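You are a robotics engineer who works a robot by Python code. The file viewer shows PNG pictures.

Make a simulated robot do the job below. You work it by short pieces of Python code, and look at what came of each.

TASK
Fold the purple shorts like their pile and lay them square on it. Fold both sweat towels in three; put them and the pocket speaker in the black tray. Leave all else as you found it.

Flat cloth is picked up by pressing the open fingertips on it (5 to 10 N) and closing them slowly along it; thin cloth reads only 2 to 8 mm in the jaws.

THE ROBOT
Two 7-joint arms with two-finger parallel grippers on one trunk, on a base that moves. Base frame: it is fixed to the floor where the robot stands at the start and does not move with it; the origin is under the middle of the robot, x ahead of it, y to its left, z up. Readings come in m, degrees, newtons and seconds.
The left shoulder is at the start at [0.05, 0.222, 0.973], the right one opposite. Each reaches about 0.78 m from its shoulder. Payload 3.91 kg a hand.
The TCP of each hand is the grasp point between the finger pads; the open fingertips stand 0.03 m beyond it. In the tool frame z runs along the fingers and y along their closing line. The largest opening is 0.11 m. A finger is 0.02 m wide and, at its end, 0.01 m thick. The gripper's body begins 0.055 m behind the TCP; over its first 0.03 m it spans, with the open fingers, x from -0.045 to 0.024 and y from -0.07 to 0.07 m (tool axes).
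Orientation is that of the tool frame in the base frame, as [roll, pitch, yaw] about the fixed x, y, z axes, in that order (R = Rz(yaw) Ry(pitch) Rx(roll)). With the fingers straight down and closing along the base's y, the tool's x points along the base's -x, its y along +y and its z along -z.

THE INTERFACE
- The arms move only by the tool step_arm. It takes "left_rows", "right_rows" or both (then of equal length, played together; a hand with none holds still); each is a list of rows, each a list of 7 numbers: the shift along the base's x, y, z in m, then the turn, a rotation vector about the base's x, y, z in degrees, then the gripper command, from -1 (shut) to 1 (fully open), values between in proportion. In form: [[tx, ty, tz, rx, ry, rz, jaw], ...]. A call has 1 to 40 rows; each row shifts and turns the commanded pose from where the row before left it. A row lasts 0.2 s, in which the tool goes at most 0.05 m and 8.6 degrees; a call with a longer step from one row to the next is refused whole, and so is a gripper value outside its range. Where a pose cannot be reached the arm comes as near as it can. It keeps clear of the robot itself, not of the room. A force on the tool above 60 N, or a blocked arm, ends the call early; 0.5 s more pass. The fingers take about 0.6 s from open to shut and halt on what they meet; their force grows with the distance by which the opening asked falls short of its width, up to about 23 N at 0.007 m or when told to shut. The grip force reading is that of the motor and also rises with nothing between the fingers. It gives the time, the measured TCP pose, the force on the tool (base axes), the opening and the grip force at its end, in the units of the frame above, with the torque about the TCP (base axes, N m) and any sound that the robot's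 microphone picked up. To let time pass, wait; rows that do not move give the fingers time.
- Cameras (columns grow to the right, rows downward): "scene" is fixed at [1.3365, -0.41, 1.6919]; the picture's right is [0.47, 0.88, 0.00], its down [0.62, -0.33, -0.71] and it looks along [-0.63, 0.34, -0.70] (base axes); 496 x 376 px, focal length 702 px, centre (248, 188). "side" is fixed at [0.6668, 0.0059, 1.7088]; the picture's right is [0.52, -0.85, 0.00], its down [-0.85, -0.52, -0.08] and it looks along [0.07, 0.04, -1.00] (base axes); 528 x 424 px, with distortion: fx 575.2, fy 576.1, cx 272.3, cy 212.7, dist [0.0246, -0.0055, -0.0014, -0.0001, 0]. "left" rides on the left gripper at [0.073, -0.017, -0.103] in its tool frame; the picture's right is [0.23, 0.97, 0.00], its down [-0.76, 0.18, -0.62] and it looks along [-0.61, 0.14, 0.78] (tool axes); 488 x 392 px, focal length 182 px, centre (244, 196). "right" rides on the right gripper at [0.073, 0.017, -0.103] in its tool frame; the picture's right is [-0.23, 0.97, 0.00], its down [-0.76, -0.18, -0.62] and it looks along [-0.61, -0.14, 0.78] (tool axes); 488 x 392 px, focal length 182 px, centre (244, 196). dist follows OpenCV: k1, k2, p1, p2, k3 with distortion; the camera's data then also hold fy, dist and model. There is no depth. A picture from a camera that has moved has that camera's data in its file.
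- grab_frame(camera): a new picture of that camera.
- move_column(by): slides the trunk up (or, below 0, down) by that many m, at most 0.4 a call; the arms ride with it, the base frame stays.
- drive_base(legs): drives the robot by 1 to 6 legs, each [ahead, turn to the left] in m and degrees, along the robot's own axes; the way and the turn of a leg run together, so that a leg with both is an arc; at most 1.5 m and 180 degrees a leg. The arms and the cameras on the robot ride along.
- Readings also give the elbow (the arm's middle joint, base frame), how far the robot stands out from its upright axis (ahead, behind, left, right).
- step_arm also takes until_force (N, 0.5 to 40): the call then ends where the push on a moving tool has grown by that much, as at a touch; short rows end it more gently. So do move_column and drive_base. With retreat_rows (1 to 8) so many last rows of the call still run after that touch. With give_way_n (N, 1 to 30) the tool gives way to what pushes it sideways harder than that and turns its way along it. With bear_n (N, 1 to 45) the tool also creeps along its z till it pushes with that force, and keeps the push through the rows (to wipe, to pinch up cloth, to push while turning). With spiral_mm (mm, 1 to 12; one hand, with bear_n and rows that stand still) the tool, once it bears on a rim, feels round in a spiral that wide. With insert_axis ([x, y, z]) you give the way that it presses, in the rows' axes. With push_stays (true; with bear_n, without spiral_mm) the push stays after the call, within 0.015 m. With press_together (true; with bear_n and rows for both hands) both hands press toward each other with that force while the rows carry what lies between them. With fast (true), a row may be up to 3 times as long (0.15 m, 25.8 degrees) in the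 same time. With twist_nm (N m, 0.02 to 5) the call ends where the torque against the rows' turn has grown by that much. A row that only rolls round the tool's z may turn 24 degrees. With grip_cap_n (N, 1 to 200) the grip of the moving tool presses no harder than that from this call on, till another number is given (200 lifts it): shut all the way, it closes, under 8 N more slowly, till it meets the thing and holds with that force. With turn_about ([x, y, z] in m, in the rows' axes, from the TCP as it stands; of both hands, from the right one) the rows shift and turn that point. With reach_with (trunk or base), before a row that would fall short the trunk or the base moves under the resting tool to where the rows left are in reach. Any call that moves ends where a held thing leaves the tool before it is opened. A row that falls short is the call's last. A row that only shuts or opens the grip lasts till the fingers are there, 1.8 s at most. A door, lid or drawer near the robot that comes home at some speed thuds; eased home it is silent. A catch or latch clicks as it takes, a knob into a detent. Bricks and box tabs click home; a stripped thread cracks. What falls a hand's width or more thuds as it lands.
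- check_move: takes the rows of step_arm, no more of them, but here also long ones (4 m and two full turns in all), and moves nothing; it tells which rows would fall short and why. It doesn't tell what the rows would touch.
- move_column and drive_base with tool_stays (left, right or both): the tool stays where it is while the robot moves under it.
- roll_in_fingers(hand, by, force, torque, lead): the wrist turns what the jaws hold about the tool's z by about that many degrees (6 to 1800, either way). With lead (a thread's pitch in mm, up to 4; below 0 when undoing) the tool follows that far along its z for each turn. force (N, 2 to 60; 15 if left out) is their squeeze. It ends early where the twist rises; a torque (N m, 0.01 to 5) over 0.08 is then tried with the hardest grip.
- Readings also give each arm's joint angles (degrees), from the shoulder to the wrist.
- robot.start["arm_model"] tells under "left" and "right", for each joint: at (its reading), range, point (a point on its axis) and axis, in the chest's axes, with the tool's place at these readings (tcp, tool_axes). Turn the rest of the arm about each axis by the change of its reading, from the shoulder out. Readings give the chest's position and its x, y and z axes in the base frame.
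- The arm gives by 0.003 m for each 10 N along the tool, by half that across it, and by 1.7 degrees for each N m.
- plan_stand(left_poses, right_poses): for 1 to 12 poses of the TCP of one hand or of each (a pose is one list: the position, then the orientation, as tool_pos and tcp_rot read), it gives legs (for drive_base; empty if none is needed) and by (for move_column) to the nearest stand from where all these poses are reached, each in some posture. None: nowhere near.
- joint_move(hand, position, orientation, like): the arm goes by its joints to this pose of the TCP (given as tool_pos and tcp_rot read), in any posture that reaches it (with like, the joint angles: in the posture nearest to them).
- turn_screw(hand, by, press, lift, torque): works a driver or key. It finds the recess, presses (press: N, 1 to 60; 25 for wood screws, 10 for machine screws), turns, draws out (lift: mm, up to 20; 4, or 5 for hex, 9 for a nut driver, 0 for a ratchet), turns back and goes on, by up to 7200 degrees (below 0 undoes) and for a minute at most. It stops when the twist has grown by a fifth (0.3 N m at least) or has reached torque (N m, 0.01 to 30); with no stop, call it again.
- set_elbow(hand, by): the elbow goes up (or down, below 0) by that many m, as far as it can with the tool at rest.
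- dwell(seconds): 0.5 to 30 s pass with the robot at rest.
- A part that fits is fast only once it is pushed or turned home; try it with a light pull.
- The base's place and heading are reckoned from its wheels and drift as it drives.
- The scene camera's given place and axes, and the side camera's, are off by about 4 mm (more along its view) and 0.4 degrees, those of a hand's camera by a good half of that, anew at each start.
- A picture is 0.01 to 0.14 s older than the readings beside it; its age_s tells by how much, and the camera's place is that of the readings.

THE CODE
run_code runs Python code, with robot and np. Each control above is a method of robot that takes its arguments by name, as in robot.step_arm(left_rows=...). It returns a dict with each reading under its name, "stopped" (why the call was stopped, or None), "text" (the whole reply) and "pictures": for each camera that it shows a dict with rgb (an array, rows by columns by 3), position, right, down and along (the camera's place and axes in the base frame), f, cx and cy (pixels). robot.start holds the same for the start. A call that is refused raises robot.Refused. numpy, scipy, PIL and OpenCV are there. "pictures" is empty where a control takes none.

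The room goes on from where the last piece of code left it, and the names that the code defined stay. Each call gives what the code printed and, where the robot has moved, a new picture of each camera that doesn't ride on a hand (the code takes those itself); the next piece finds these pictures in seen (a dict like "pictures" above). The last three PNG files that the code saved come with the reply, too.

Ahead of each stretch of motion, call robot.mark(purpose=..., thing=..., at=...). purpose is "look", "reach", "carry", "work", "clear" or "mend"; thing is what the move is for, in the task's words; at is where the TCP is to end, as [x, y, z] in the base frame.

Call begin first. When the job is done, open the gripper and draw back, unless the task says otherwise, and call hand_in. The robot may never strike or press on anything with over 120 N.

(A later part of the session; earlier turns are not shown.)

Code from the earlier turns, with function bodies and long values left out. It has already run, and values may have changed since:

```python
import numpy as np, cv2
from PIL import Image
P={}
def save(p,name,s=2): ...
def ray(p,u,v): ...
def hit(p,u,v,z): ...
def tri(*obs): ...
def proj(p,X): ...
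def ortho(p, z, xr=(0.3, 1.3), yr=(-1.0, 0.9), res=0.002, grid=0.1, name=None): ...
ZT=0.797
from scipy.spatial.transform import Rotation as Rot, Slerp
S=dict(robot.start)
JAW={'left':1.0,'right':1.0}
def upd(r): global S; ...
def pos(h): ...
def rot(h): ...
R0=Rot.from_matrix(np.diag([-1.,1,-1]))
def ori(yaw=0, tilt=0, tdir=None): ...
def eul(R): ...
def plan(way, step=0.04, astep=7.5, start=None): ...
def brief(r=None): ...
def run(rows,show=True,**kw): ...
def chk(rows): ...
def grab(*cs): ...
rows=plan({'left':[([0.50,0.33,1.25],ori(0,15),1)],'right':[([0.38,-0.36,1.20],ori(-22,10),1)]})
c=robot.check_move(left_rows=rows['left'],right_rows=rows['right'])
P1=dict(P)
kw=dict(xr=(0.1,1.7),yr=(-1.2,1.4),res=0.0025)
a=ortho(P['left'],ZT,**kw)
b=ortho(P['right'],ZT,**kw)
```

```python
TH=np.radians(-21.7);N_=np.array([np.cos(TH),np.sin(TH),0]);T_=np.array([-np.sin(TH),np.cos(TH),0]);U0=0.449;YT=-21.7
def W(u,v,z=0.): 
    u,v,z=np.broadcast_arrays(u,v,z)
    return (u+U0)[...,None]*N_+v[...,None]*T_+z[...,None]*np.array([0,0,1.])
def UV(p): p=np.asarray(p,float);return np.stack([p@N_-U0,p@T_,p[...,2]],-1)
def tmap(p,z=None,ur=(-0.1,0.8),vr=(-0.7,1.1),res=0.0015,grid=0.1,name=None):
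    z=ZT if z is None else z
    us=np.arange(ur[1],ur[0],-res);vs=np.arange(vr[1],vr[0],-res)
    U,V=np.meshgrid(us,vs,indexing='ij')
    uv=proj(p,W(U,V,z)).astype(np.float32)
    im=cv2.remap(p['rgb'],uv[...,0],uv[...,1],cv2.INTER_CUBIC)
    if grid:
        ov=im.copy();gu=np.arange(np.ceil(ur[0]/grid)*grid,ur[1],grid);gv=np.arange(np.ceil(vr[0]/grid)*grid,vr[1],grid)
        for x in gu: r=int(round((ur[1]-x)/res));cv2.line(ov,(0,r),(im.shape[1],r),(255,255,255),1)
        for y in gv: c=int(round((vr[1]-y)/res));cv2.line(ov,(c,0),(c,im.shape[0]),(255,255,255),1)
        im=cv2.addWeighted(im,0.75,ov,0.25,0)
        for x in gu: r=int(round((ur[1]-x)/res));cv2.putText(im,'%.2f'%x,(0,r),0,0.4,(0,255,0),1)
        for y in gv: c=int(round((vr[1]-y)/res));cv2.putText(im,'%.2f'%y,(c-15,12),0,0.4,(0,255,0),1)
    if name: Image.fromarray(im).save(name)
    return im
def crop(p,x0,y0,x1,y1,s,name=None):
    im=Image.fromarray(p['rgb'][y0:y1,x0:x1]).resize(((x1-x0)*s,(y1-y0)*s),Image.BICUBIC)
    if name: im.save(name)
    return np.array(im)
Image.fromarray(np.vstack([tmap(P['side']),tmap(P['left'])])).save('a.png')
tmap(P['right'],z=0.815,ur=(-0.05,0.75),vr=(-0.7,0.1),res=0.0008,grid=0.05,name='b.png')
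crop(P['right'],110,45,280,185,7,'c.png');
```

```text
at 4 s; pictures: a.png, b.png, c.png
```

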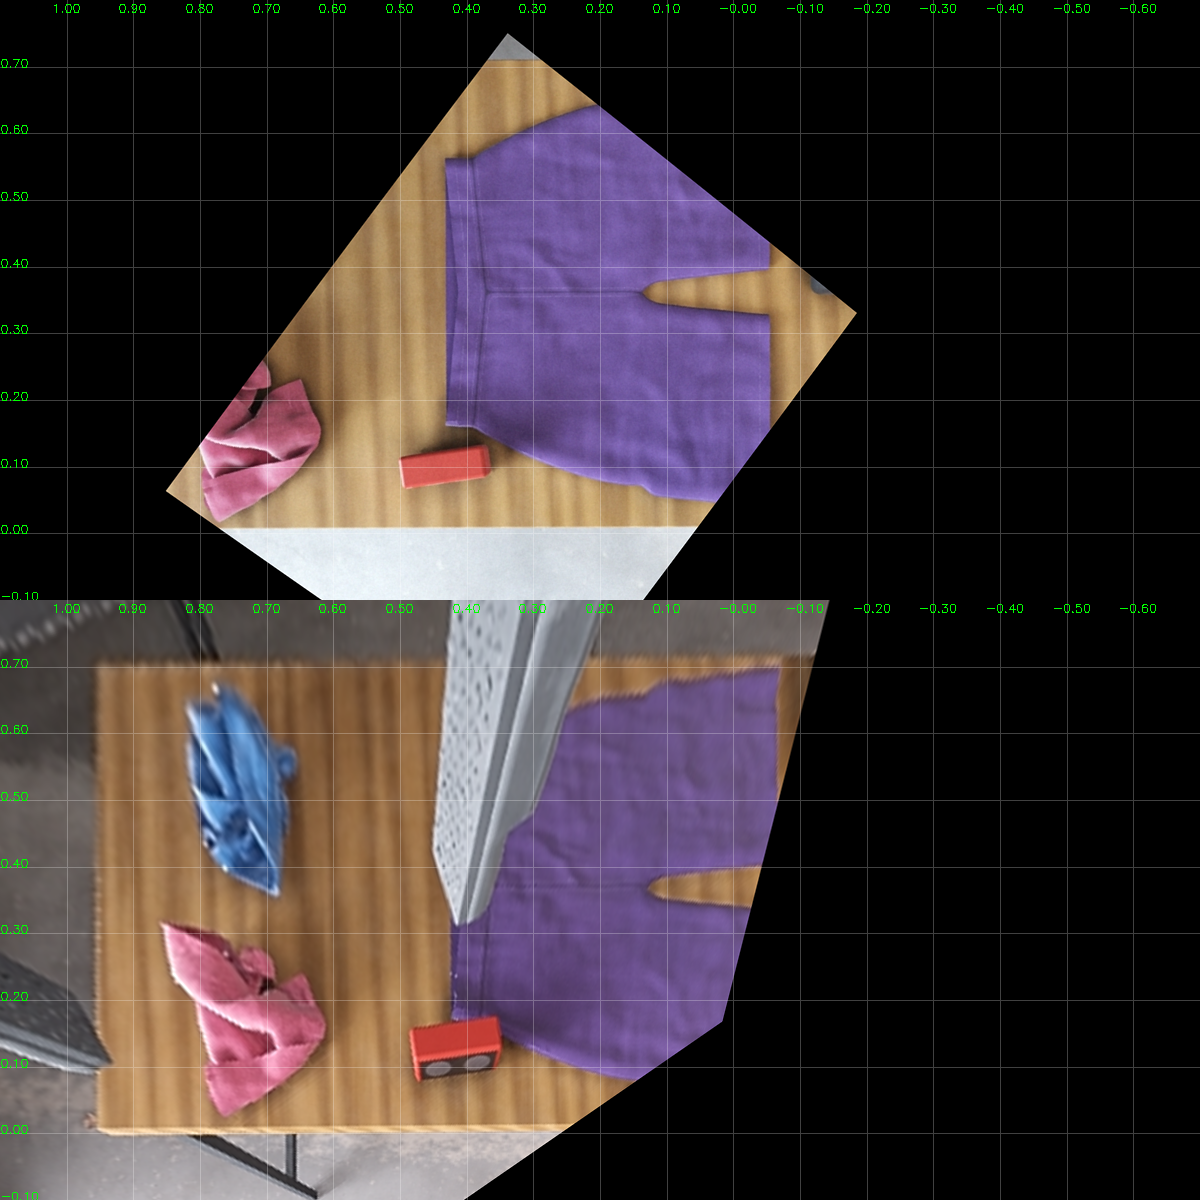

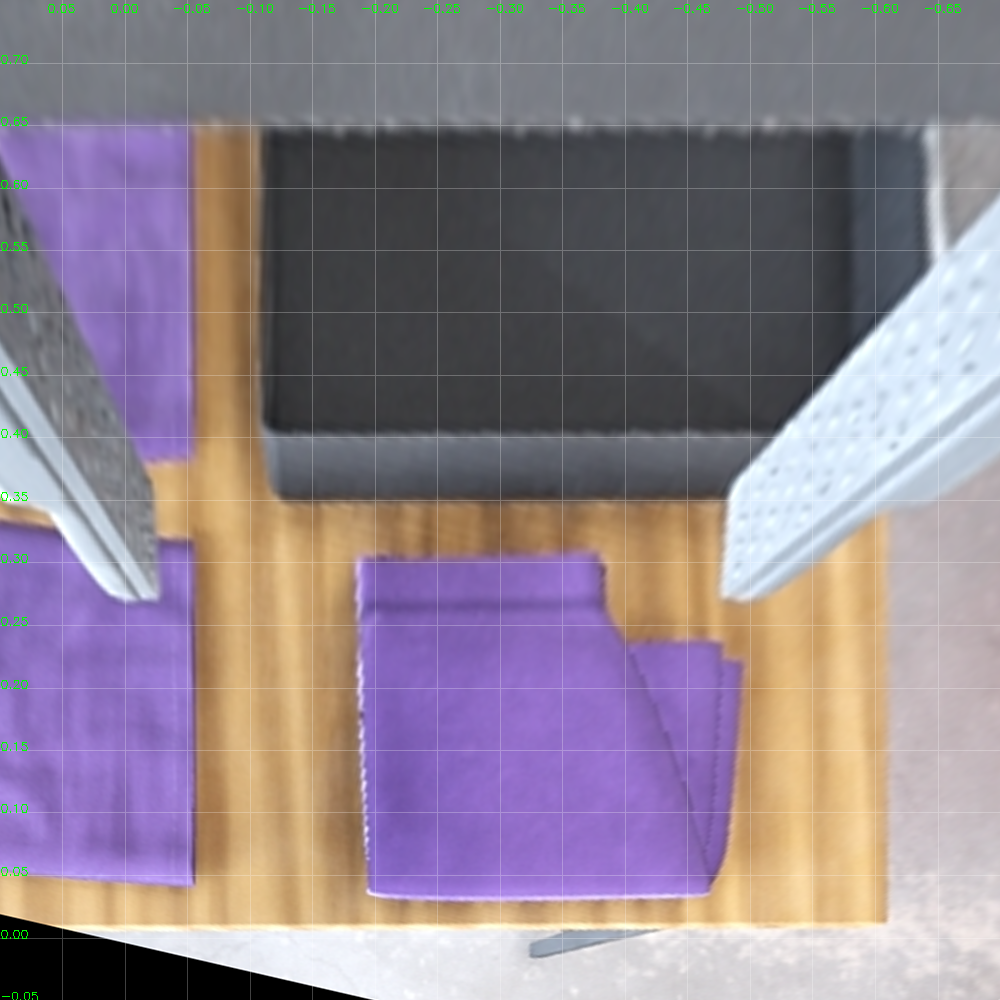

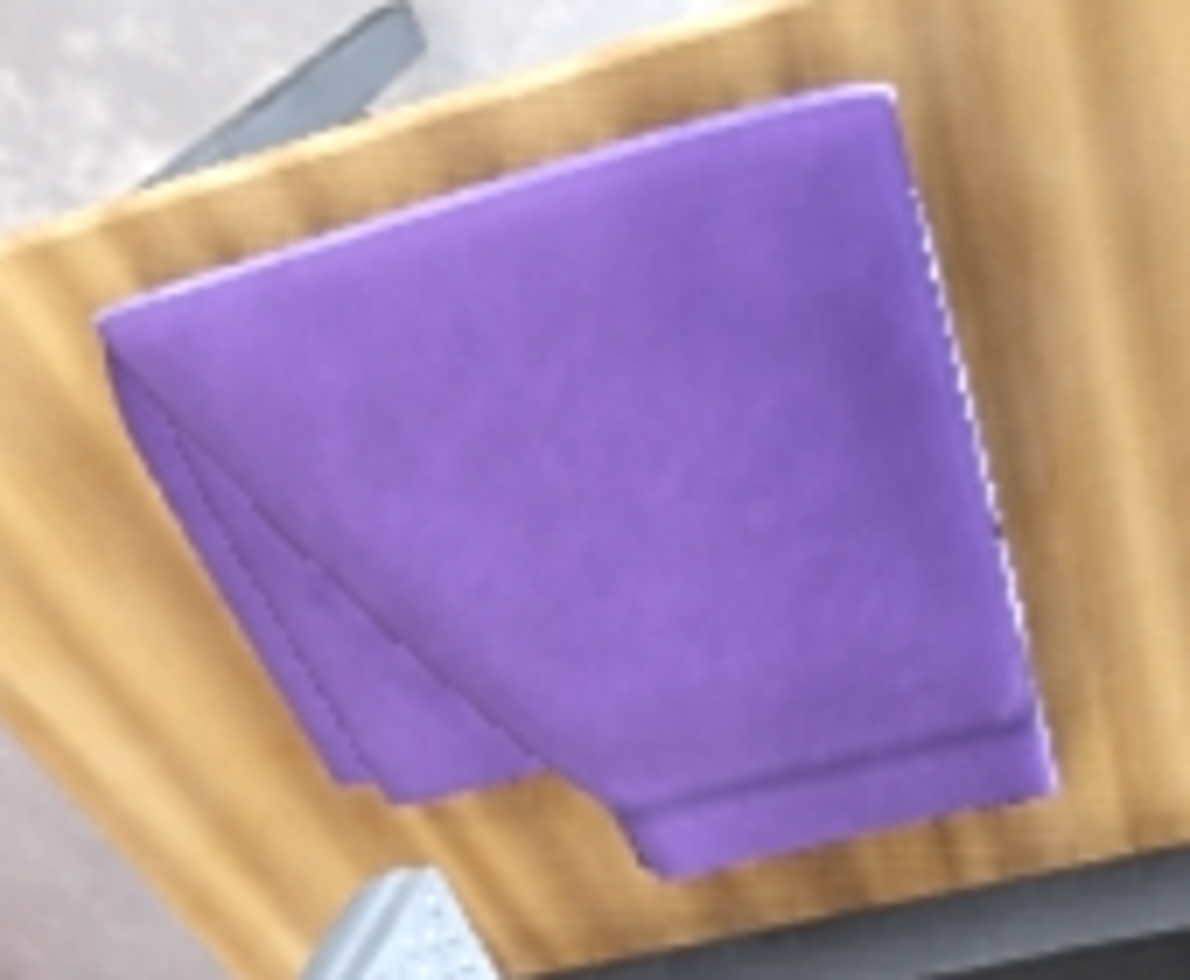

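```python
grab('scene','side')
P0=robot.start['pictures']
a=crop(P0['scene'],0,0,260,200,4);b=crop(P['scene'],0,0,260,200,4)
Image.fromarray(np.vstack([a,b])).save('a.png')
save(P['side'],'b.png',2)
```

```text
at 4 s; pictures: a.png, b.png
```

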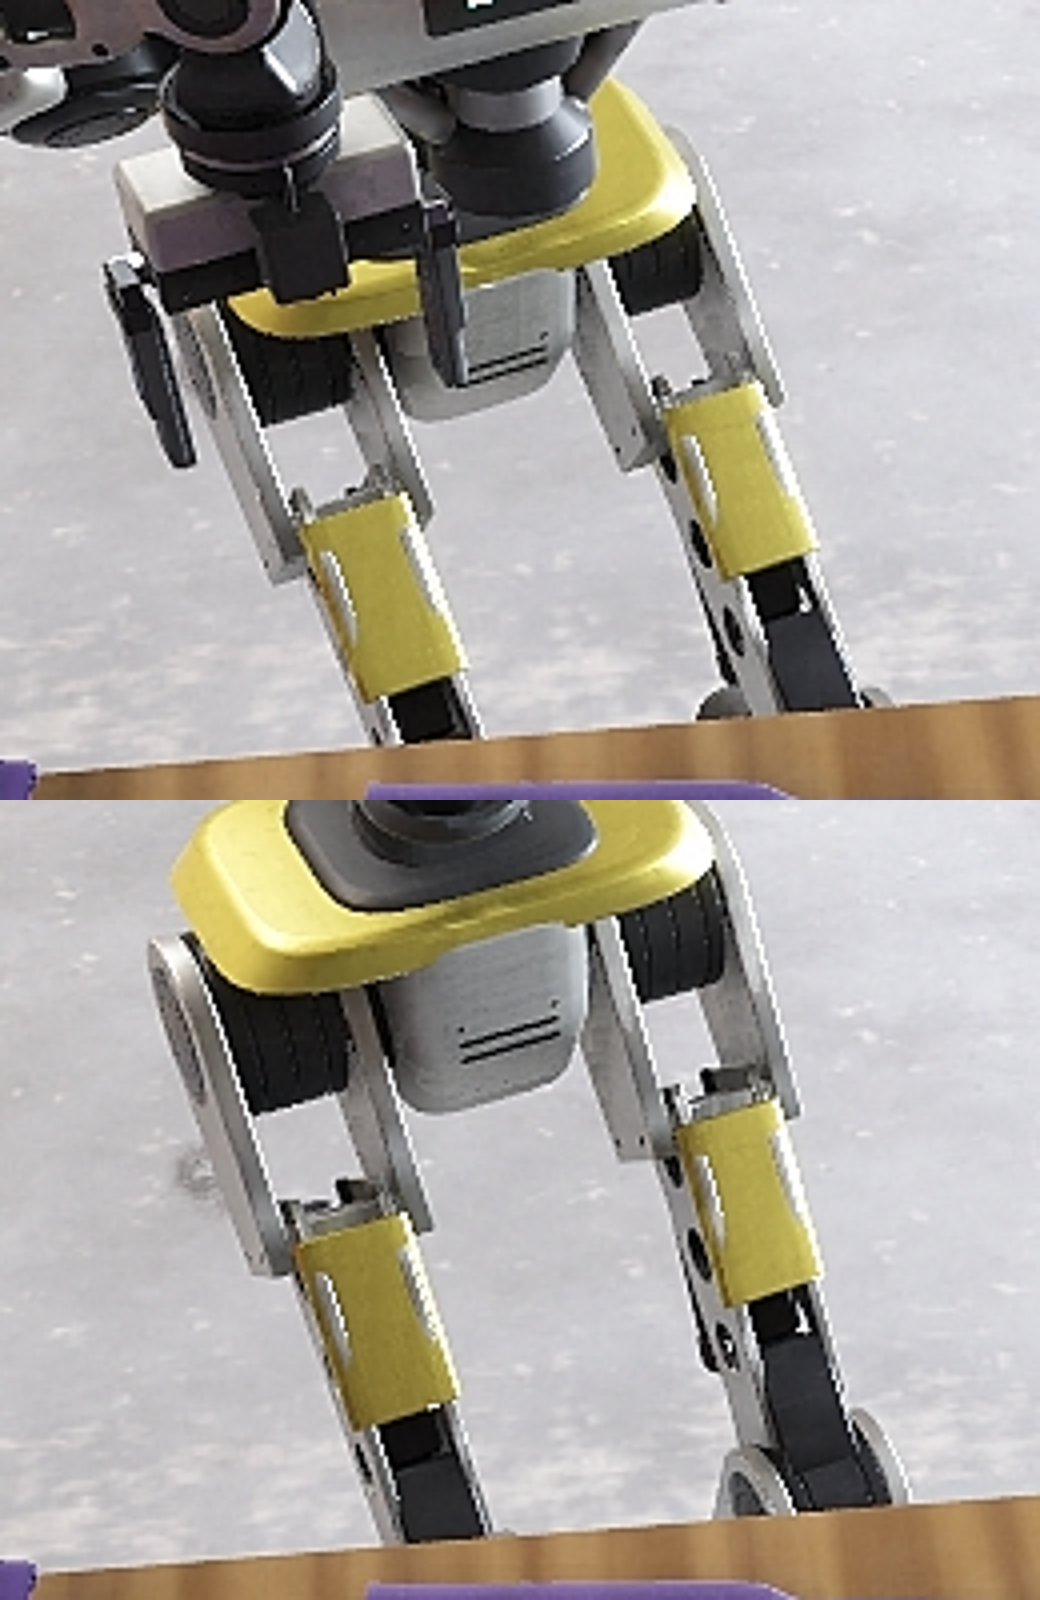

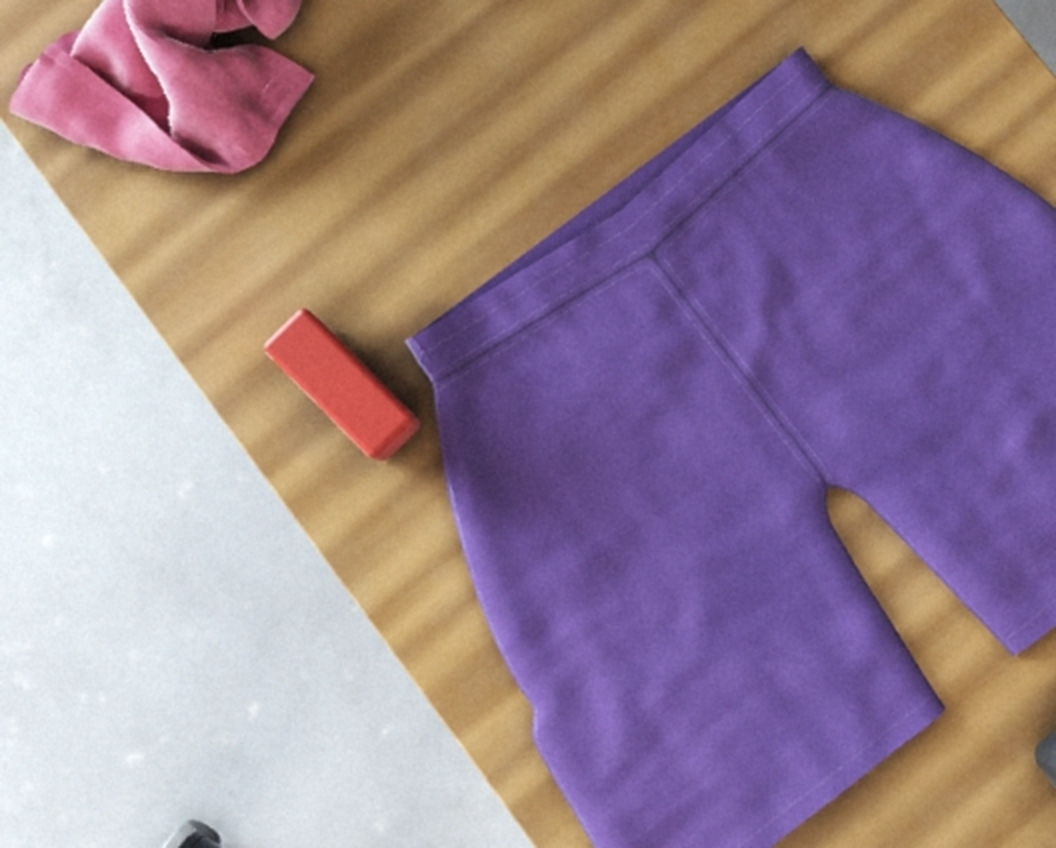

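```python
def shifted(p,d): q=dict(p);q['position']=p['position']+np.array(d);return q
def hity(p,u,v,y):
    o,d=ray(p,u,v); return o+d*(y-o[1])/d[1]
s0=shifted(P0['scene'],[0,0,0.15])
print('vent',tri((s0,548/4,346/4),(P['scene'],557/4,218/4)))
print('vent mid y=0',hity(P['scene'],509/4,232/4,0))
print('yellow front y=0',hity(P['scene'],505/4,115/4,0))
print('yellow R corner',tri((s0,270/4,335/4),(P['scene'],265/4,192/4)))
print('chest front low (start)',hity(P0['scene'],510/4,40/4,0),hity(P0['scene'],480/4,0/4,0))
def sym(p,a,b):
    # points mirrored about y=0
    o,d1=ray(p,*a);o,d2=ray(p,*b);M=np.diag([1,-1,1.])
    A=np.stack([d1,-M@d2],1);t=np.linalg.lstsq(A,M@o-o,rcond=None)[0];return o+t[0]*d1,o+t[1]*d2
print('thigh plate low',sym(P['scene'],(357/4,632/4),(822/4,477/4)))
print('thigh plate top',sym(P['scene'],(300/4,445/4),(778/4,300/4)))
print('knee',sym(P['scene'],(495/4,735/4),(745/4,650/4)))
# speaker top corners
for nm,a,b,c in [('far-left',(1207/3,540/3),(457/3,463/3),None),('near-left',(1180/3,497/3),(397/3,520/3),None),('far-right',(1018/3,573/3),(617/3,632/3),None),('near-right',(993/3,528/3),(560/3,687/3),None)]:
    X,e=tri((P['scene'],*a),(P['side'],*b));print(nm,UV(X),e)
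print('pile corner',tri((P['right'],237.5,57.5),(P['scene'],8.5,190.5)))
```

```text
vent (array([-0.8134,  0.2682,  0.2049]), [0.0124, 0.0124])
vent mid y=0 [-0.0342  0.      0.7402]
yellow front y=0 [-0.0094  0.      0.8335]
yellow R corner (array([-0.7612, -0.0023,  0.3467]), [0.0111, 0.0111])
chest front low (start) [0.0189 0.     0.8958] [-0.0259  0.      0.8974]
thigh plate low (array([ 0.0537, -0.1551,  0.5567]), array([0.0535, 0.1551, 0.5569]))
thigh plate top (array([ 0.0016, -0.1544,  0.6627]), array([0.0021, 0.1544, 0.6619]))
knee (array([ 0.0683, -0.0865,  0.451 ]), array([0.0695, 0.0865, 0.4498]))
far-left [0.1168 0.4782 0.8583] [0.0047, 0.0047]
near-left [0.0759 0.4739 0.8544] [0.0047, 0.0047]
far-right [0.1308 0.3643 0.8578] [0.0034, 0.0034]
near-right [0.092  0.3586 0.8565] [0.0041, 0.0041]
pile corner (array([ 0.3773, -0.3628,  0.8296]), [0.0054, 0.0054])
at 4 s; pictures: none, as the robot has not moved
```

```python
from scipy.optimize import least_squares
AM=robot.start['arm_model']
def fk(h,q,full=False):
    m=AM[h];R=np.eye(3);t=np.zeros(3);pts=[]
    for i in range(7):
        a=np.array(m['axis'][i]);a=a/np.linalg.norm(a);p=np.array(m['point'][i]);pts.append(R@p+t)
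        Ri=Rot.from_rotvec(a*np.radians(q[i]-m['at'][i])).as_matrix()
        t=R@(p-Ri@p)+t;R=R@Ri
    X=R@np.array(m['tcp'])+t;M=R@np.array(m['tool_axes']).T
    return (X,M,np.array(pts)) if full else (X,M)
for h in('left','right'):
    X,M=fk(h,S[h+'_joint angles']);print(X+S['chest position'],pos(h),Rot.from_matrix(M).as_euler('xyz',degrees=True))
def ik(h,p,R,q0,base,w=0.0002):
    # base=(x,y,heading,chest z)
    B=Rot.from_euler('z',base[2],degrees=True);pc=B.inv().apply(np.array(p)-[base[0],base[1],base[3]]);Rc=(B.inv()*R).as_matrix()
    rg=np.array(AM[h]['range']);q0=np.clip(q0,rg[:,0]+2.01,rg[:,1]-2.01)
    def f(q):
        X,M=fk(h,q);return np.r_[X-pc,0.2*Rot.from_matrix(M@Rc.T).as_rotvec(),w*np.radians(q-q0)]
    s=least_squares(f,q0,bounds=(rg[:,0]+2,rg[:,1]-2),max_nfev=60);e=f(s.x)
    return s.x,np.linalg.norm(e[:3]),np.degrees(np.linalg.norm(e[3:6])/0.2)
def tori(yaw=0,tilt=0,tdir=None): return ori(YT+yaw,tilt,None if tdir is None else YT+tdir)
def tcp_at(u,v,z,R):  # TCP for fingertips at (u,v,z)
    return W(u,v,z)-0.03*R.apply([0,0,1.])
def ps(L=None,Rr=None):
    kw={}
    if L: kw['left_poses']=[[*map(float,p),*eul(R)] for p,R in L]
    if Rr: kw['right_poses']=[[*map(float,p),*eul(R)] for p,R in Rr]
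    r=robot.plan_stand(**kw);print(r['text'])
    if r.get('legs') is not None:
        x,y,a=S['robot x, y, heading']
        for d,t in r['legs']:
            if abs(t)<1e-6: x+=d*np.cos(np.radians(a));y+=d*np.sin(np.radians(a))
            else:
                rr=d/np.radians(t);x+=rr*(np.sin(np.radians(a+t))-np.sin(np.radians(a)));y-=rr*(np.cos(np.radians(a+t))-np.cos(np.radians(a)));a+=t
        print('  -> stand uv',UV([x,y,0]),'heading',a-YT)
    return r
for tilt in (0,20,35,50):
    R=tori(0,tilt)
    ps([(tcp_at(0.54,0.40,ZT,R),R)],[(tcp_at(0.66,-0.02,ZT,R),R)])
```

```text
[0.5    0.3293 1.251 ] [0.4999 0.3297 1.2505] [-179.9873   15.0409  179.7296]
[ 0.3791 -0.3601  1.2006] [ 0.3791 -0.3601  1.2005] [179.9724   9.8679 158.1906]
legs: [[0.0, -26.6], [1.3416, 0.0], [0.0, 11.6]]
by: -0.1
  -> stand uv [ 0.8894 -0.1219  0.    ] heading 6.599999999999996
legs: [[0.0, -26.6], [1.3416, 0.0], [0.0, 11.6]]
by: -0.1
  -> stand uv [ 0.8894 -0.1219  0.    ] heading 6.599999999999996
legs: [[0.0, -11.3], [0.3824, 0.0], [0.0, 11.3]]
by: -0.2
  -> stand uv [-0.0709  0.0634  0.    ] heading 21.6
legs: [[0.0, -11.3], [0.3824, 0.0], [0.0, 11.3]]
by: -0.2
  -> stand uv [-0.0709  0.0634  0.    ] heading 21.6
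at 4 s; pictures: scene, side
```

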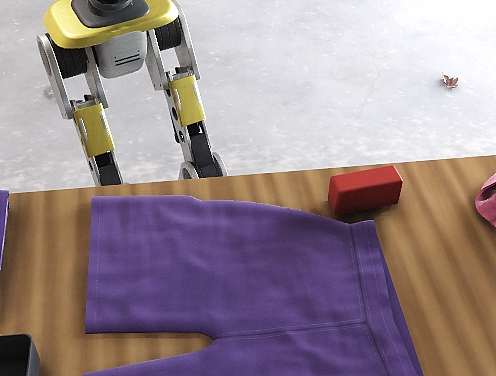

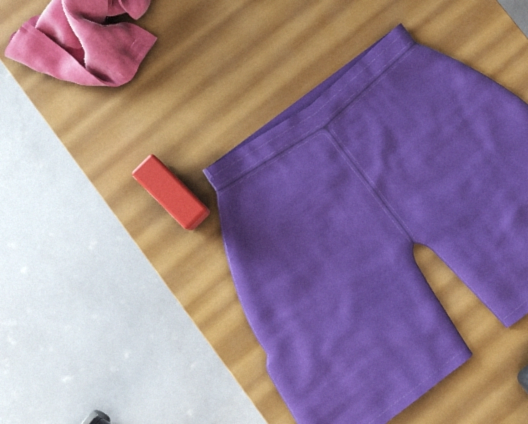

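```python
print('yellow corners',sym(P['scene'],(265/4,192/4),(672/4,98/4)),sym(P['scene'],(255/4,312/4),(722/4,180/4)))
def stand(u,v,hd,z): p=W(u,v,0);return (p[0],p[1],YT+hd,z)
def trace(h,poses,base,q=None,pr=True):
    q=np.array(S[h+'_joint angles']) if q is None else q
    for p,R in poses:
        q,e,a=ik(h,p,R,q,base)
        if pr: print(h,UV(p).round(3),'err %.3f %.1f'%(e,a),q.round(0),'elb z %.2f'%(fk(h,q,True)[2][3][2]+base[3]))
    return q
B1=stand(-0.108,0.097,12,1.03);B2=stand(-0.108-0.2*np.cos(np.radians(12)),0.097-0.2*np.sin(np.radians(12)),12,1.03)
for h,v,u0,t0 in(('left',0.375,0.545,28),('right',0.0,0.66,36)):
    L=u0-0.362
    def pose(a):
        R=tori(0,t0+(25-t0)*a/180);return tcp_at(0.362+L*np.cos(np.radians(a)),v,ZT+0.9*L*np.sin(np.radians(a)),R),R
    q=trace(h,[pose(a) for a in(0,30,60,75)],B1)
    trace(h,[pose(a) for a in(120,150,180)],B2,q)
```

```text
yellow corners (array([-0.0824, -0.1267,  0.7795]), array([-0.077 ,  0.1266,  0.7712])) (array([-0.0664, -0.1504,  0.7131]), array([-0.0655,  0.1504,  0.7118]))
left [0.531 0.375 0.823] err 0.000 0.0 [  98.   14. -122.   48.  107.  -47.   22.] elb z 1.06
left [0.507 0.375 0.906] err 0.000 0.0 [ 109.   19. -120.   59.  106.  -55.   26.] elb z 1.11
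left [0.44  0.375 0.966] err 0.000 0.0 [ 120.   30. -118.   80.  103.  -61.   35.] elb z 1.16
left [0.396 0.375 0.983] err 0.000 0.0 [ 126.   36. -119.   92.  102.  -63.   40.] elb z 1.17
left [0.257 0.375 0.967] err 0.000 0.0 [ 118.   31. -117.   73.  105.  -63.   26.] elb z 1.15
left [0.191 0.375 0.906] err 0.000 0.0 [ 120.   43. -122.   96.   94.  -56.   39.] elb z 1.13
left [0.166 0.375 0.824] err 0.000 0.0 [ 110.   46. -124.  102.   81.  -51.   48.] elb z 1.10
right [0.642 0.    0.821] err 0.000 0.0 [  93.   21. -114.   44.  -97.   48. -135.] elb z 1.04
right [0.603 0.    0.956] err 0.000 0.0 [ 108.   28. -109.   60.  -95.   64. -133.] elb z 1.11
right [0.495 0.    1.055] err 0.000 0.0 [ 125.   37. -107.   85.  -91.   80. -122.] elb z 1.17
right [0.423 0.    1.082] err 0.000 0.0 [ 132.   42. -104.   98.  -86.   87. -115.] elb z 1.18
right [0.199 0.    1.056] err 0.000 0.0 [ 130.   37. -104.  102.  -84.   87. -106.] elb z 1.19
right [ 0.09  -0.     0.958] err 0.000 0.0 [ 128.   40. -106.  131.  -89.   83.  -80.] elb z 1.17
right [ 0.051 -0.     0.824] err 0.000 0.0 [ 109.   34. -117.  140. -115.   80.  -59.] elb z 1.11
at 4 s; pictures: none, as the robot has not moved
```

```python
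robot.mark(purpose='reach',thing='purple shorts',at=W(0.54,0.39,0.83).tolist())
r=upd(robot.drive_base(legs=[[0.372,-9.6]]));print(r['text'])
grab('left','right');P2=dict(P)
print(UV([*S['robot x, y, heading'][:2],0]),S['robot x, y, heading'][2]-YT)
save(P['left'],'l.png');save(P['right'],'r.png')
Image.fromarray(np.vstack([tmap(P['left']),tmap(P['right'])])).save('a.png')
```

```text
clock: 10.5
left_tool_pos: [0.8821, 0.2224, 1.2506]
left_tcp_rot: [-180.0, 14.9, 170.9]
left_contact_force: [0.5, -1.4, -1.1]
left_moment: [0.34, 0.09, 0.02]
left_finger_gap: 0.1099
left_gripper_force: 0.0
left_joint angles: [141.5, 40.8, -116.4, 63.6, 114.6, -101.1, 18.6]
left_elbow: [0.602, 0.341, 1.303]
right_tool_pos: [0.6566, -0.4401, 1.2004]
right_tcp_rot: [180.0, 9.9, 149.4]
right_contact_force: [0.8, -0.3, -1.4]
right_moment: [-0.06, 0.11, 0.03]
right_finger_gap: 0.1099
right_gripper_force: 0.0
right_joint angles: [142.7, 64.3, -104.5, 96.9, -71.3, 114.3, -125.3]
right_elbow: [0.404, -0.524, 1.237]
trunk travel left (down, up): [-0.365, 0.118]
robot x, y, heading: [0.3369, -0.0276, -9.1]
stands out: [0.53, 0.29, 0.47, 0.55]
chest position: [0.3374, -0.0262, 1.1229]
chest axes: [[0.988, -0.1543, 0.0], [0.1543, 0.988, 0.0], [0.0, 0.0, 1.0]]
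stops so far: 1
stopped in leg 1: the robot was blocked (the scanner: something stands in the base's way); the commanded pose is now the measured one
[-0.1258  0.0989  0.    ] 12.6
at 11 s; pictures: scene, side, l.png, r.png, a.png
```

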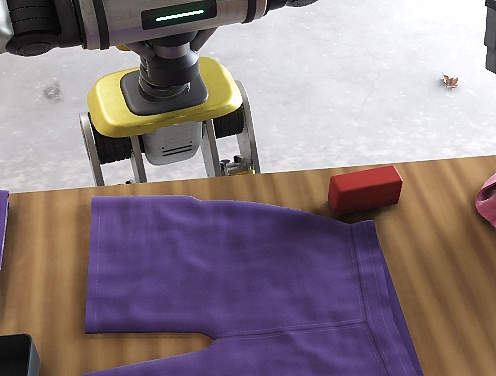

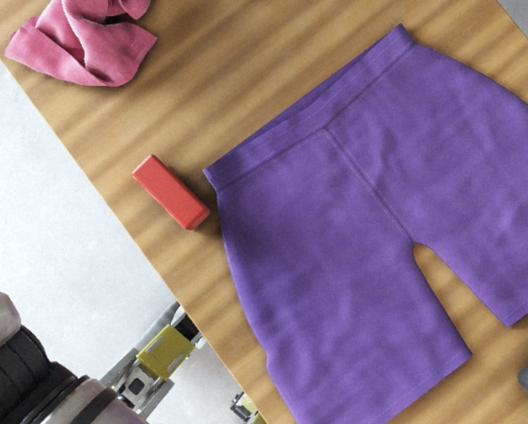

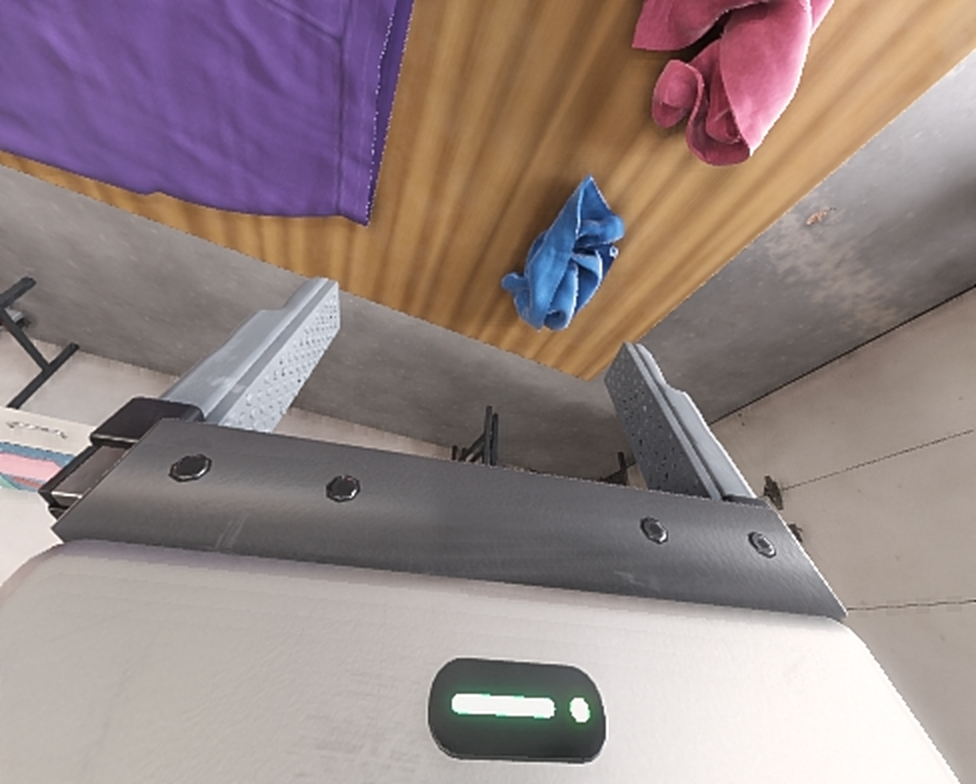

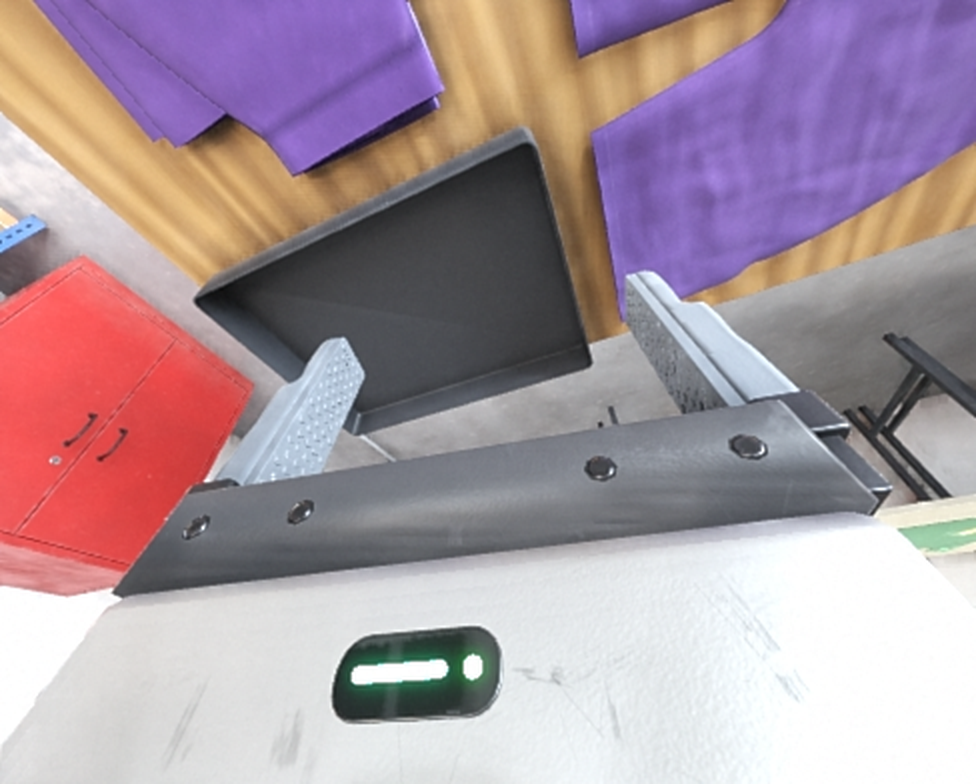

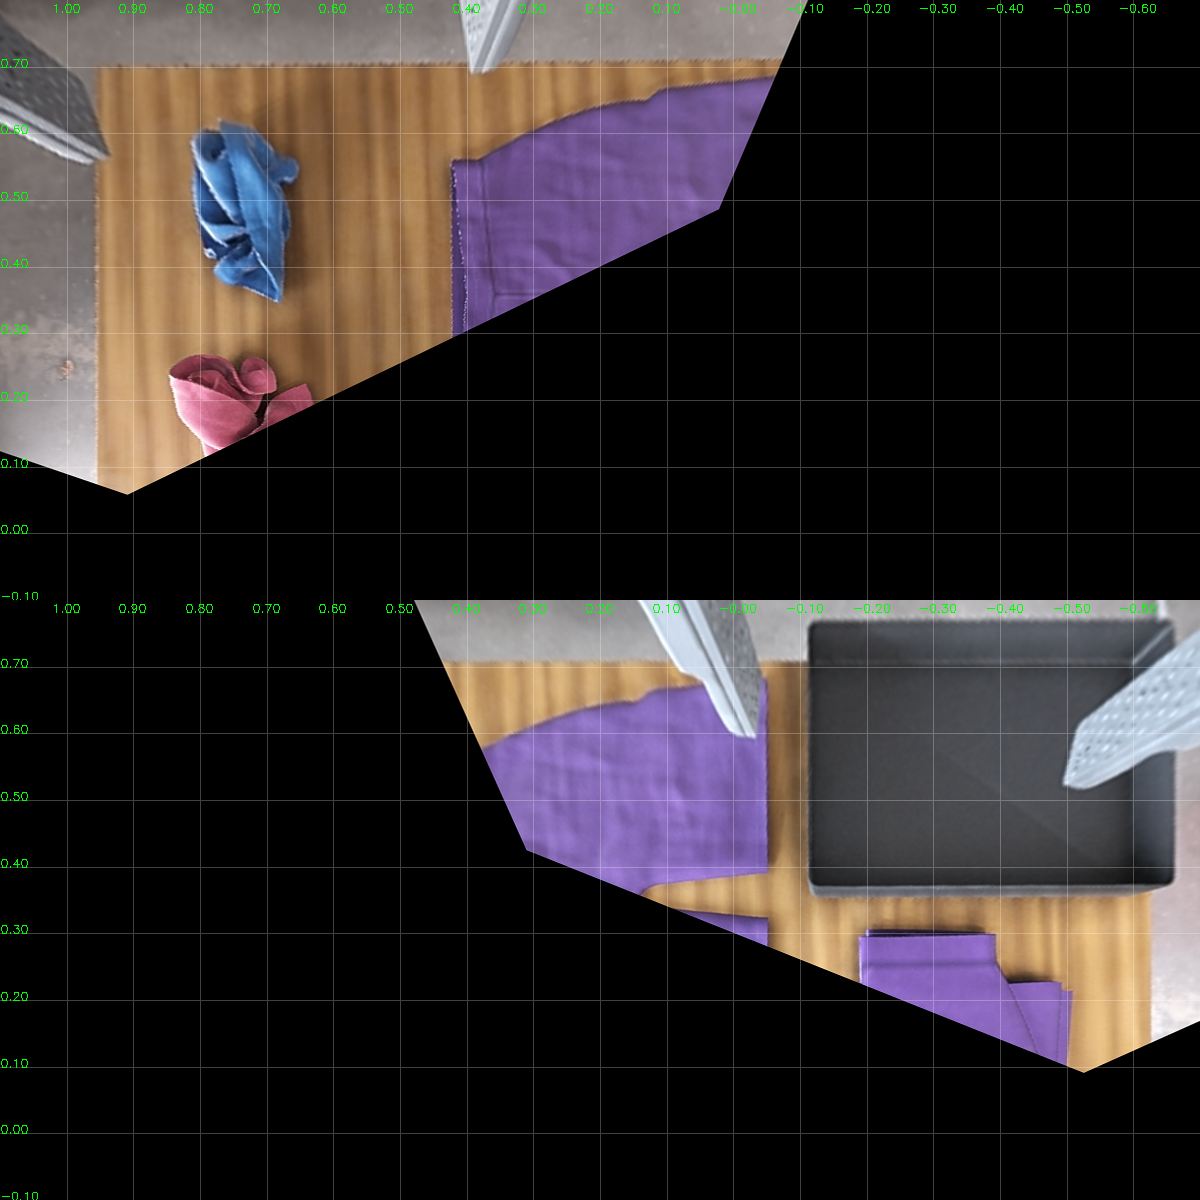

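```python
r=upd(robot.move_column(by=-0.09));print(r['stopped'])
RL=tori(0,33);RR=tori(0,38)
def jw(gap): return gap/0.11*2-1
pl=tcp_at(0.535,0.388,ZT+0.05,RL);pr=tcp_at(0.65,-0.010,ZT+0.05,RR)
rows=plan({'left':[(pl,RL,jw(0.05))],'right':[(W(0.50,-0.03,1.0),None,None)]})
rows=plan({'left':[((pos('left')+pl)/2,Slerp([0,1],Rot.concatenate([rot('left'),RL]))(0.5),jw(0.08)),(pl,RL,jw(0.05))],
           'right':[(W(0.54,-0.03,0.99),Slerp([0,1],Rot.concatenate([rot('right'),RR]))(0.6),jw(0.08)),(pr,RR,jw(0.05))]})
c=chk(rows)
if c.get('every row is in reach') is not None or 'every row is in reach' in c['text']:
    run(rows);grab('left','right');save(P['left'],'l.png');save(P['right'],'r.png')
```

```text
None
every row is in reach
left [1.0424 0.003  0.8712] [-179.7, 32.9, 158.6] F [0.3, -0.4, -0.8] gap 0.0499 gf 0.1 q [100.5, 16.4, -115.8, 51.3, 99.8, -48.2, 23.7] el [0.715, 0.207, 1.077]
right [ 1.     -0.4085  0.8694] [180.0, 38.0, 158.2] F [1.9, -0.7, -1.0] gap 0.0499 gf 0.0 q [96.5, 25.3, -110.2, 48.3, -99.9, 51.1, -135.4] el [0.608, -0.405, 1.058]
base [0.3368, -0.0276, -9.1] chest [0.3371, -0.026, 1.033] out [0.75, 0.29, 0.36, 0.4] t 15.3 stopped None
at 15 s; pictures: scene, side, l.png, r.png
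```

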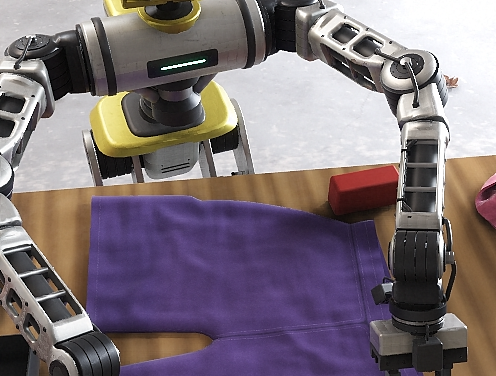

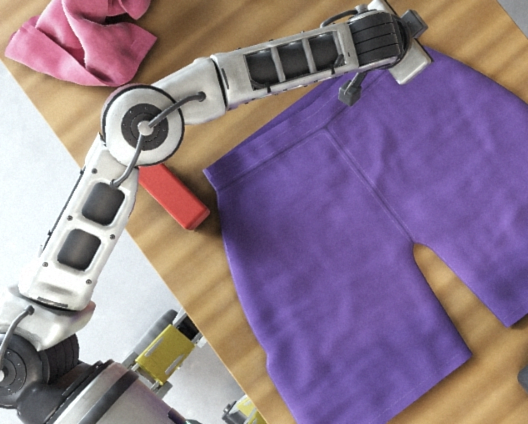

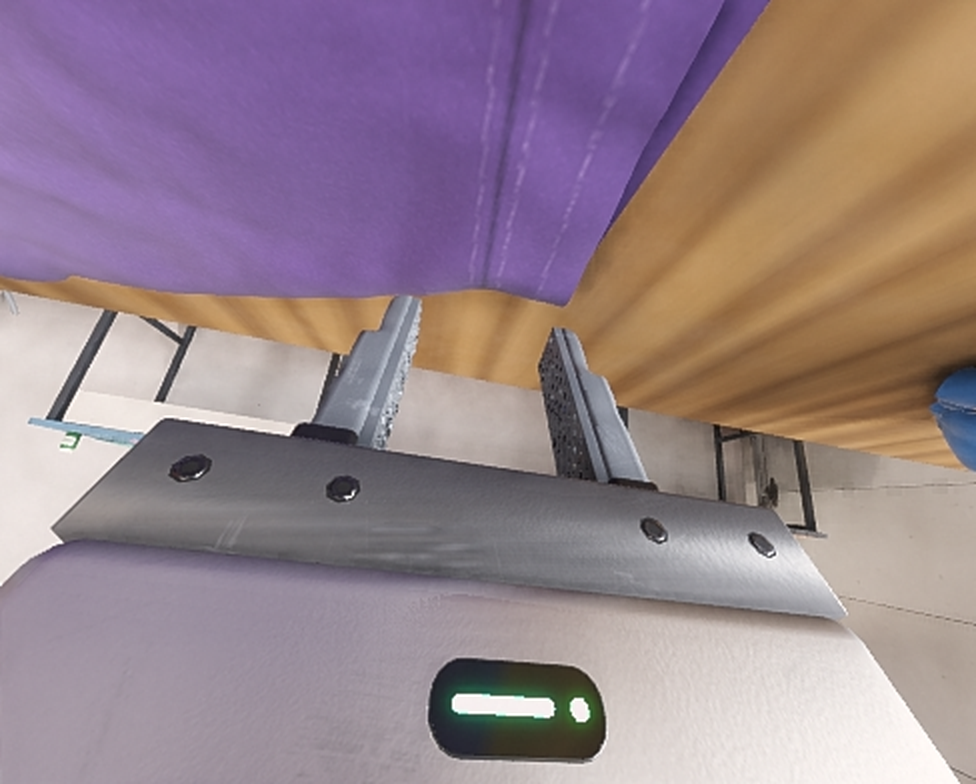

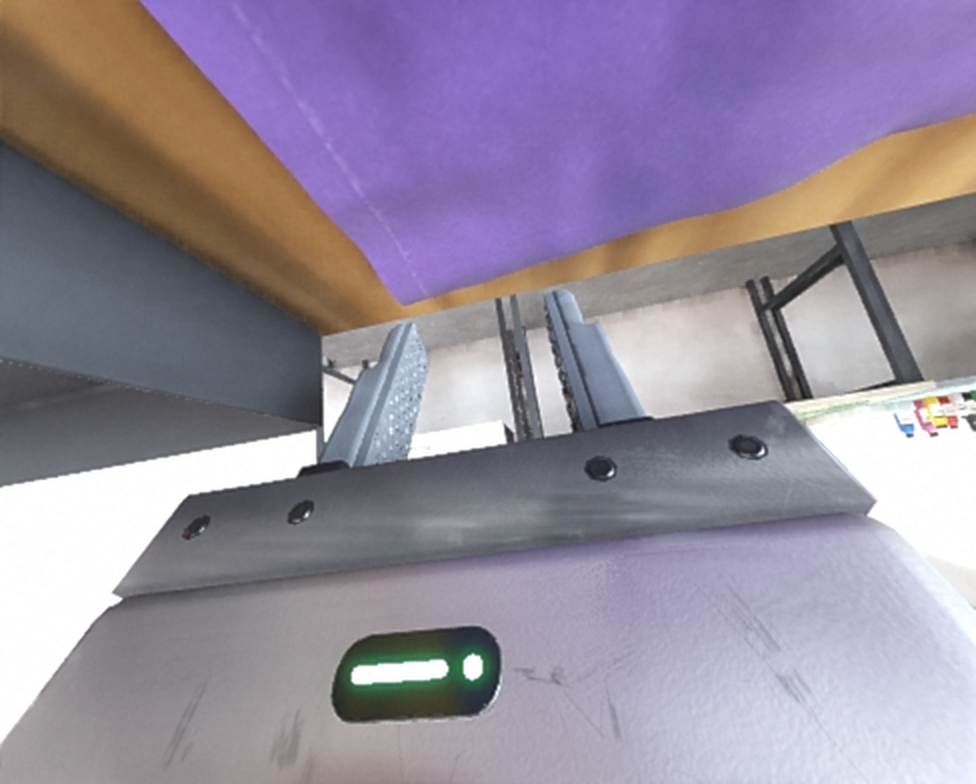

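```python
def T(*o): X,e=tri(*o);return UV(X),e
print('waist far corner',T((P2['left'],368/2,224/2),(P['left'],568/2,304/2)))
print('waist far corner + side',T((P2['left'],368/2,224/2),(P['left'],568/2,304/2),(P0['side'],1203/3,72/3)))
for z in (0.79,0.80,0.81): print(z,UV(hit(P['left'],284,152,z)),UV(hit(P['right'],201,152,z)))
print('inner hem near leg',T((P2['right'],579/2,57/2),(P1['right'],608/2,304/2)))
print('inner hem far leg',T((P2['right'],591/2,132/2),(P1['right'],605/2,337/2)))
print('pile waist outer',T((P2['right'],293/2,175/2),(P1['right'],409/2,342/2)))
print('pile waist centre',T((P2['right'],443/2,90/2),(P1['right'],522/2,316/2)))
print('pile hem',T((P2['right'],176/2,147/2),(P1['right'],333/2,320/2)))
print('tray rim NL',T((P2['right'],533/2,141/2),(P1['right'],573/2,353/2)))
a=tmap(P['left'],z=0.8,ur=(0.4,0.75),vr=(0.2,0.55),res=0.0006,grid=0.05);b=tmap(P['right'],z=0.8,ur=(0.4,0.75),vr=(-0.17,0.18),res=0.0006,grid=0.05)
Image.fromarray(np.hstack([a,b[:,:a.shape[1]]])).save('a.png')
```

```text
waist far corner (array([0.5447, 0.4271, 0.8154]), [0.0007, 0.0007])
waist far corner + side (array([0.553 , 0.428 , 0.8096]), [0.0044, 0.0018, 0.0041])
0.79 [0.5813 0.4406 0.79  ] [ 0.7081 -0.0677  0.79  ]
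0.8 [0.5672 0.4352 0.8   ] [ 0.6911 -0.0612  0.8   ]
0.81 [0.5532 0.4298 0.81  ] [ 0.674  -0.0547  0.81  ]
inner hem near leg (array([ 0.3214, -0.0506,  0.8098]), [0.0019, 0.0019])
inner hem far leg (array([ 0.3875, -0.0528,  0.8121]), [0.0003, 0.0003])
pile waist outer (array([ 0.294 , -0.3692,  0.8371]), [0.0008, 0.0008])
pile waist centre (array([ 0.2912, -0.1846,  0.8344]), [0.0002, 0.0002])
pile hem (array([ 0.2282, -0.4649,  0.8315]), [0.0001, 0.0001])
tray rim NL (array([ 0.3553, -0.117 ,  0.8692]), [0.0, 0.0])
at 15 s; pictures: a.png
```

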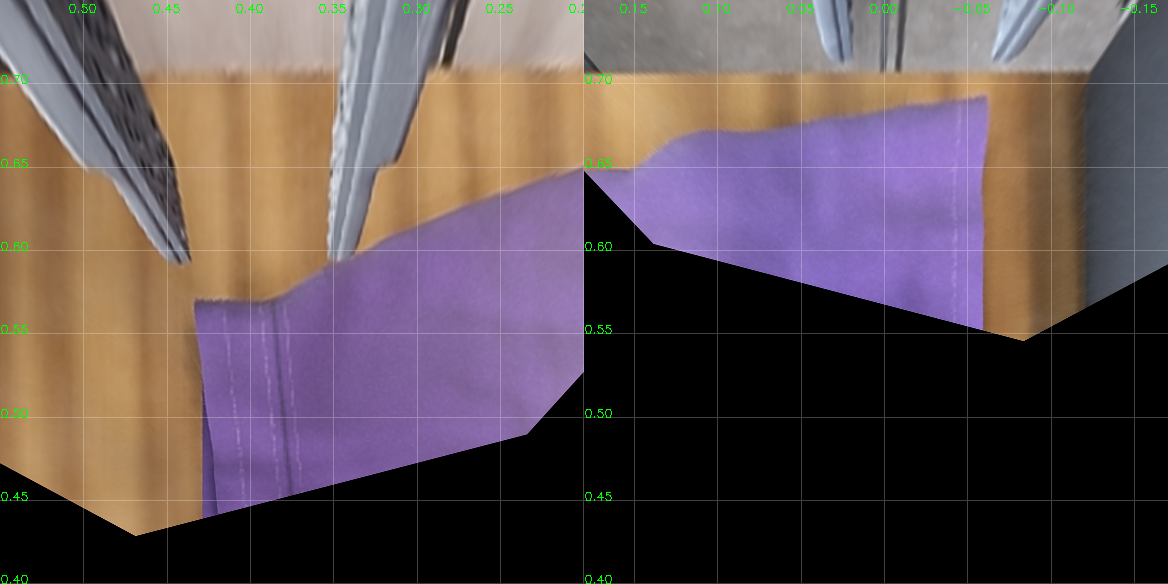

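```python
ZT=0.80
pl=tcp_at(0.538,0.390,0.822,RL);pr=tcp_at(0.660,-0.016,0.822,RR)
rows=plan({'left':[(pl,RL,None,2)],'right':[(pr,RR,None,2)]})
run(rows)
def still(n,h,j=None): return [[0,0,0,0,0,0,JAW[h] if j is None else j]]*n
def tip(h): return UV(pos(h)+0.03*rot(h).apply([0,0,1.]))
try:
    r=run({'left':still(8,'left'),'right':still(8,'right')},bear_n=7,insert_axis=[0,0,-1]);print(r['text'])
except robot.Refused as e: print('refused',e)
print(tip('left'),tip('right'))
grab('left','right');save(P['left'],'l.png');save(P['right'],'r.png')
```

```text
left [1.0461 0.0028 0.848 ] [179.6, 33.0, 158.2] F [-0.7, -0.4, 0.5] gap 0.0499 gf 0.0 q [97.7, 15.4, -115.9, 49.3, 98.4, -46.3, 23.4] el [0.717, 0.202, 1.063]
right [ 1.0077 -0.4192  0.8453] [180.0, 38.0, 158.2] F [1.6, 1.1, -0.1] gap 0.0499 gf 0.0 q [92.8, 23.2, -109.3, 41.7, -98.5, 48.3, -139.4] el [0.615, -0.396, 1.04]
base [0.3369, -0.0276, -9.1] chest [0.3372, -0.0262, 1.0329] out [0.76, 0.29, 0.36, 0.39] t 16.2 stopped None
left [1.0456 0.0032 0.8348] [179.6, 33.0, 158.3] F [-1.2, -0.6, 2.0] gap 0.0499 gf 0.0 q [96.2, 15.3, -115.9, 48.9, 97.6, -45.2, 23.8] el [0.718, 0.201, 1.056]
right [ 1.0071 -0.4187  0.8338] [-179.9, 38.4, 158.2] F [0.2, -1.6, 7.2] gap 0.0499 gf 0.1 q [91.6, 23.1, -109.7, 41.7, -99.5, 46.9, -138.2] el [0.615, -0.395, 1.034]
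base [0.3369, -0.0276, -9.1] chest [0.3366, -0.0259, 1.033] out [0.76, 0.29, 0.36, 0.39] t 18.2 stopped None
clock: 18.2
left_tool_pos: [1.0456, 0.0032, 0.8348]
left_tcp_rot: [179.6, 33.0, 158.3]
left_contact_force: [-1.2, -0.6, 2.0]
left_mean force: [0.54, -1.89, 1.3]
left_moment: [0.17, 0.01, 0.34]
left_finger_gap: 0.0499
left_gripper_force: 0.0
left_joint angles: [96.2, 15.3, -115.9, 48.9, 97.6, -45.2, 23.8]
left_elbow: [0.718, 0.201, 1.056]
right_tool_pos: [1.0071, -0.4187, 0.8338]
right_tcp_rot: [-179.9, 38.4, 158.2]
right_contact_force: [0.2, -1.6, 7.2]
right_mean force: [0.83, -0.59, 2.85]
right_moment: [-0.06, 0.34, 0.21]
right_finger_gap: 0.0499
right_gripper_force: 0.1
right_joint angles: [91.6, 23.1, -109.7, 41.7, -99.5, 46.9, -138.2]
right_elbow: [0.615, -0.395, 1.034]
left joints allow a turn about the tool's z of: [190.0, -150.0]
right joints allow a turn about the tool's z of: [310.0, -30.0]
trunk travel left (down, up): [-0.275, 0.208]
robot x, y, heading: [0.3369, -0.0276, -9.1]
stands out: [0.76, 0.29, 0.36, 0.39]
chest position: [0.3366, -0.0259, 1.033]
chest axes: [[0.988, -0.1543, 0.0011], [0.1543, 0.988, -0.0003], [-0.001, 0.0005, 1.0]]
stops so far: 1
[0.5377 0.3898 0.8096] [ 0.6602 -0.0167  0.8103]
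at 18 s; pictures: scene, side, l.png, r.png
```

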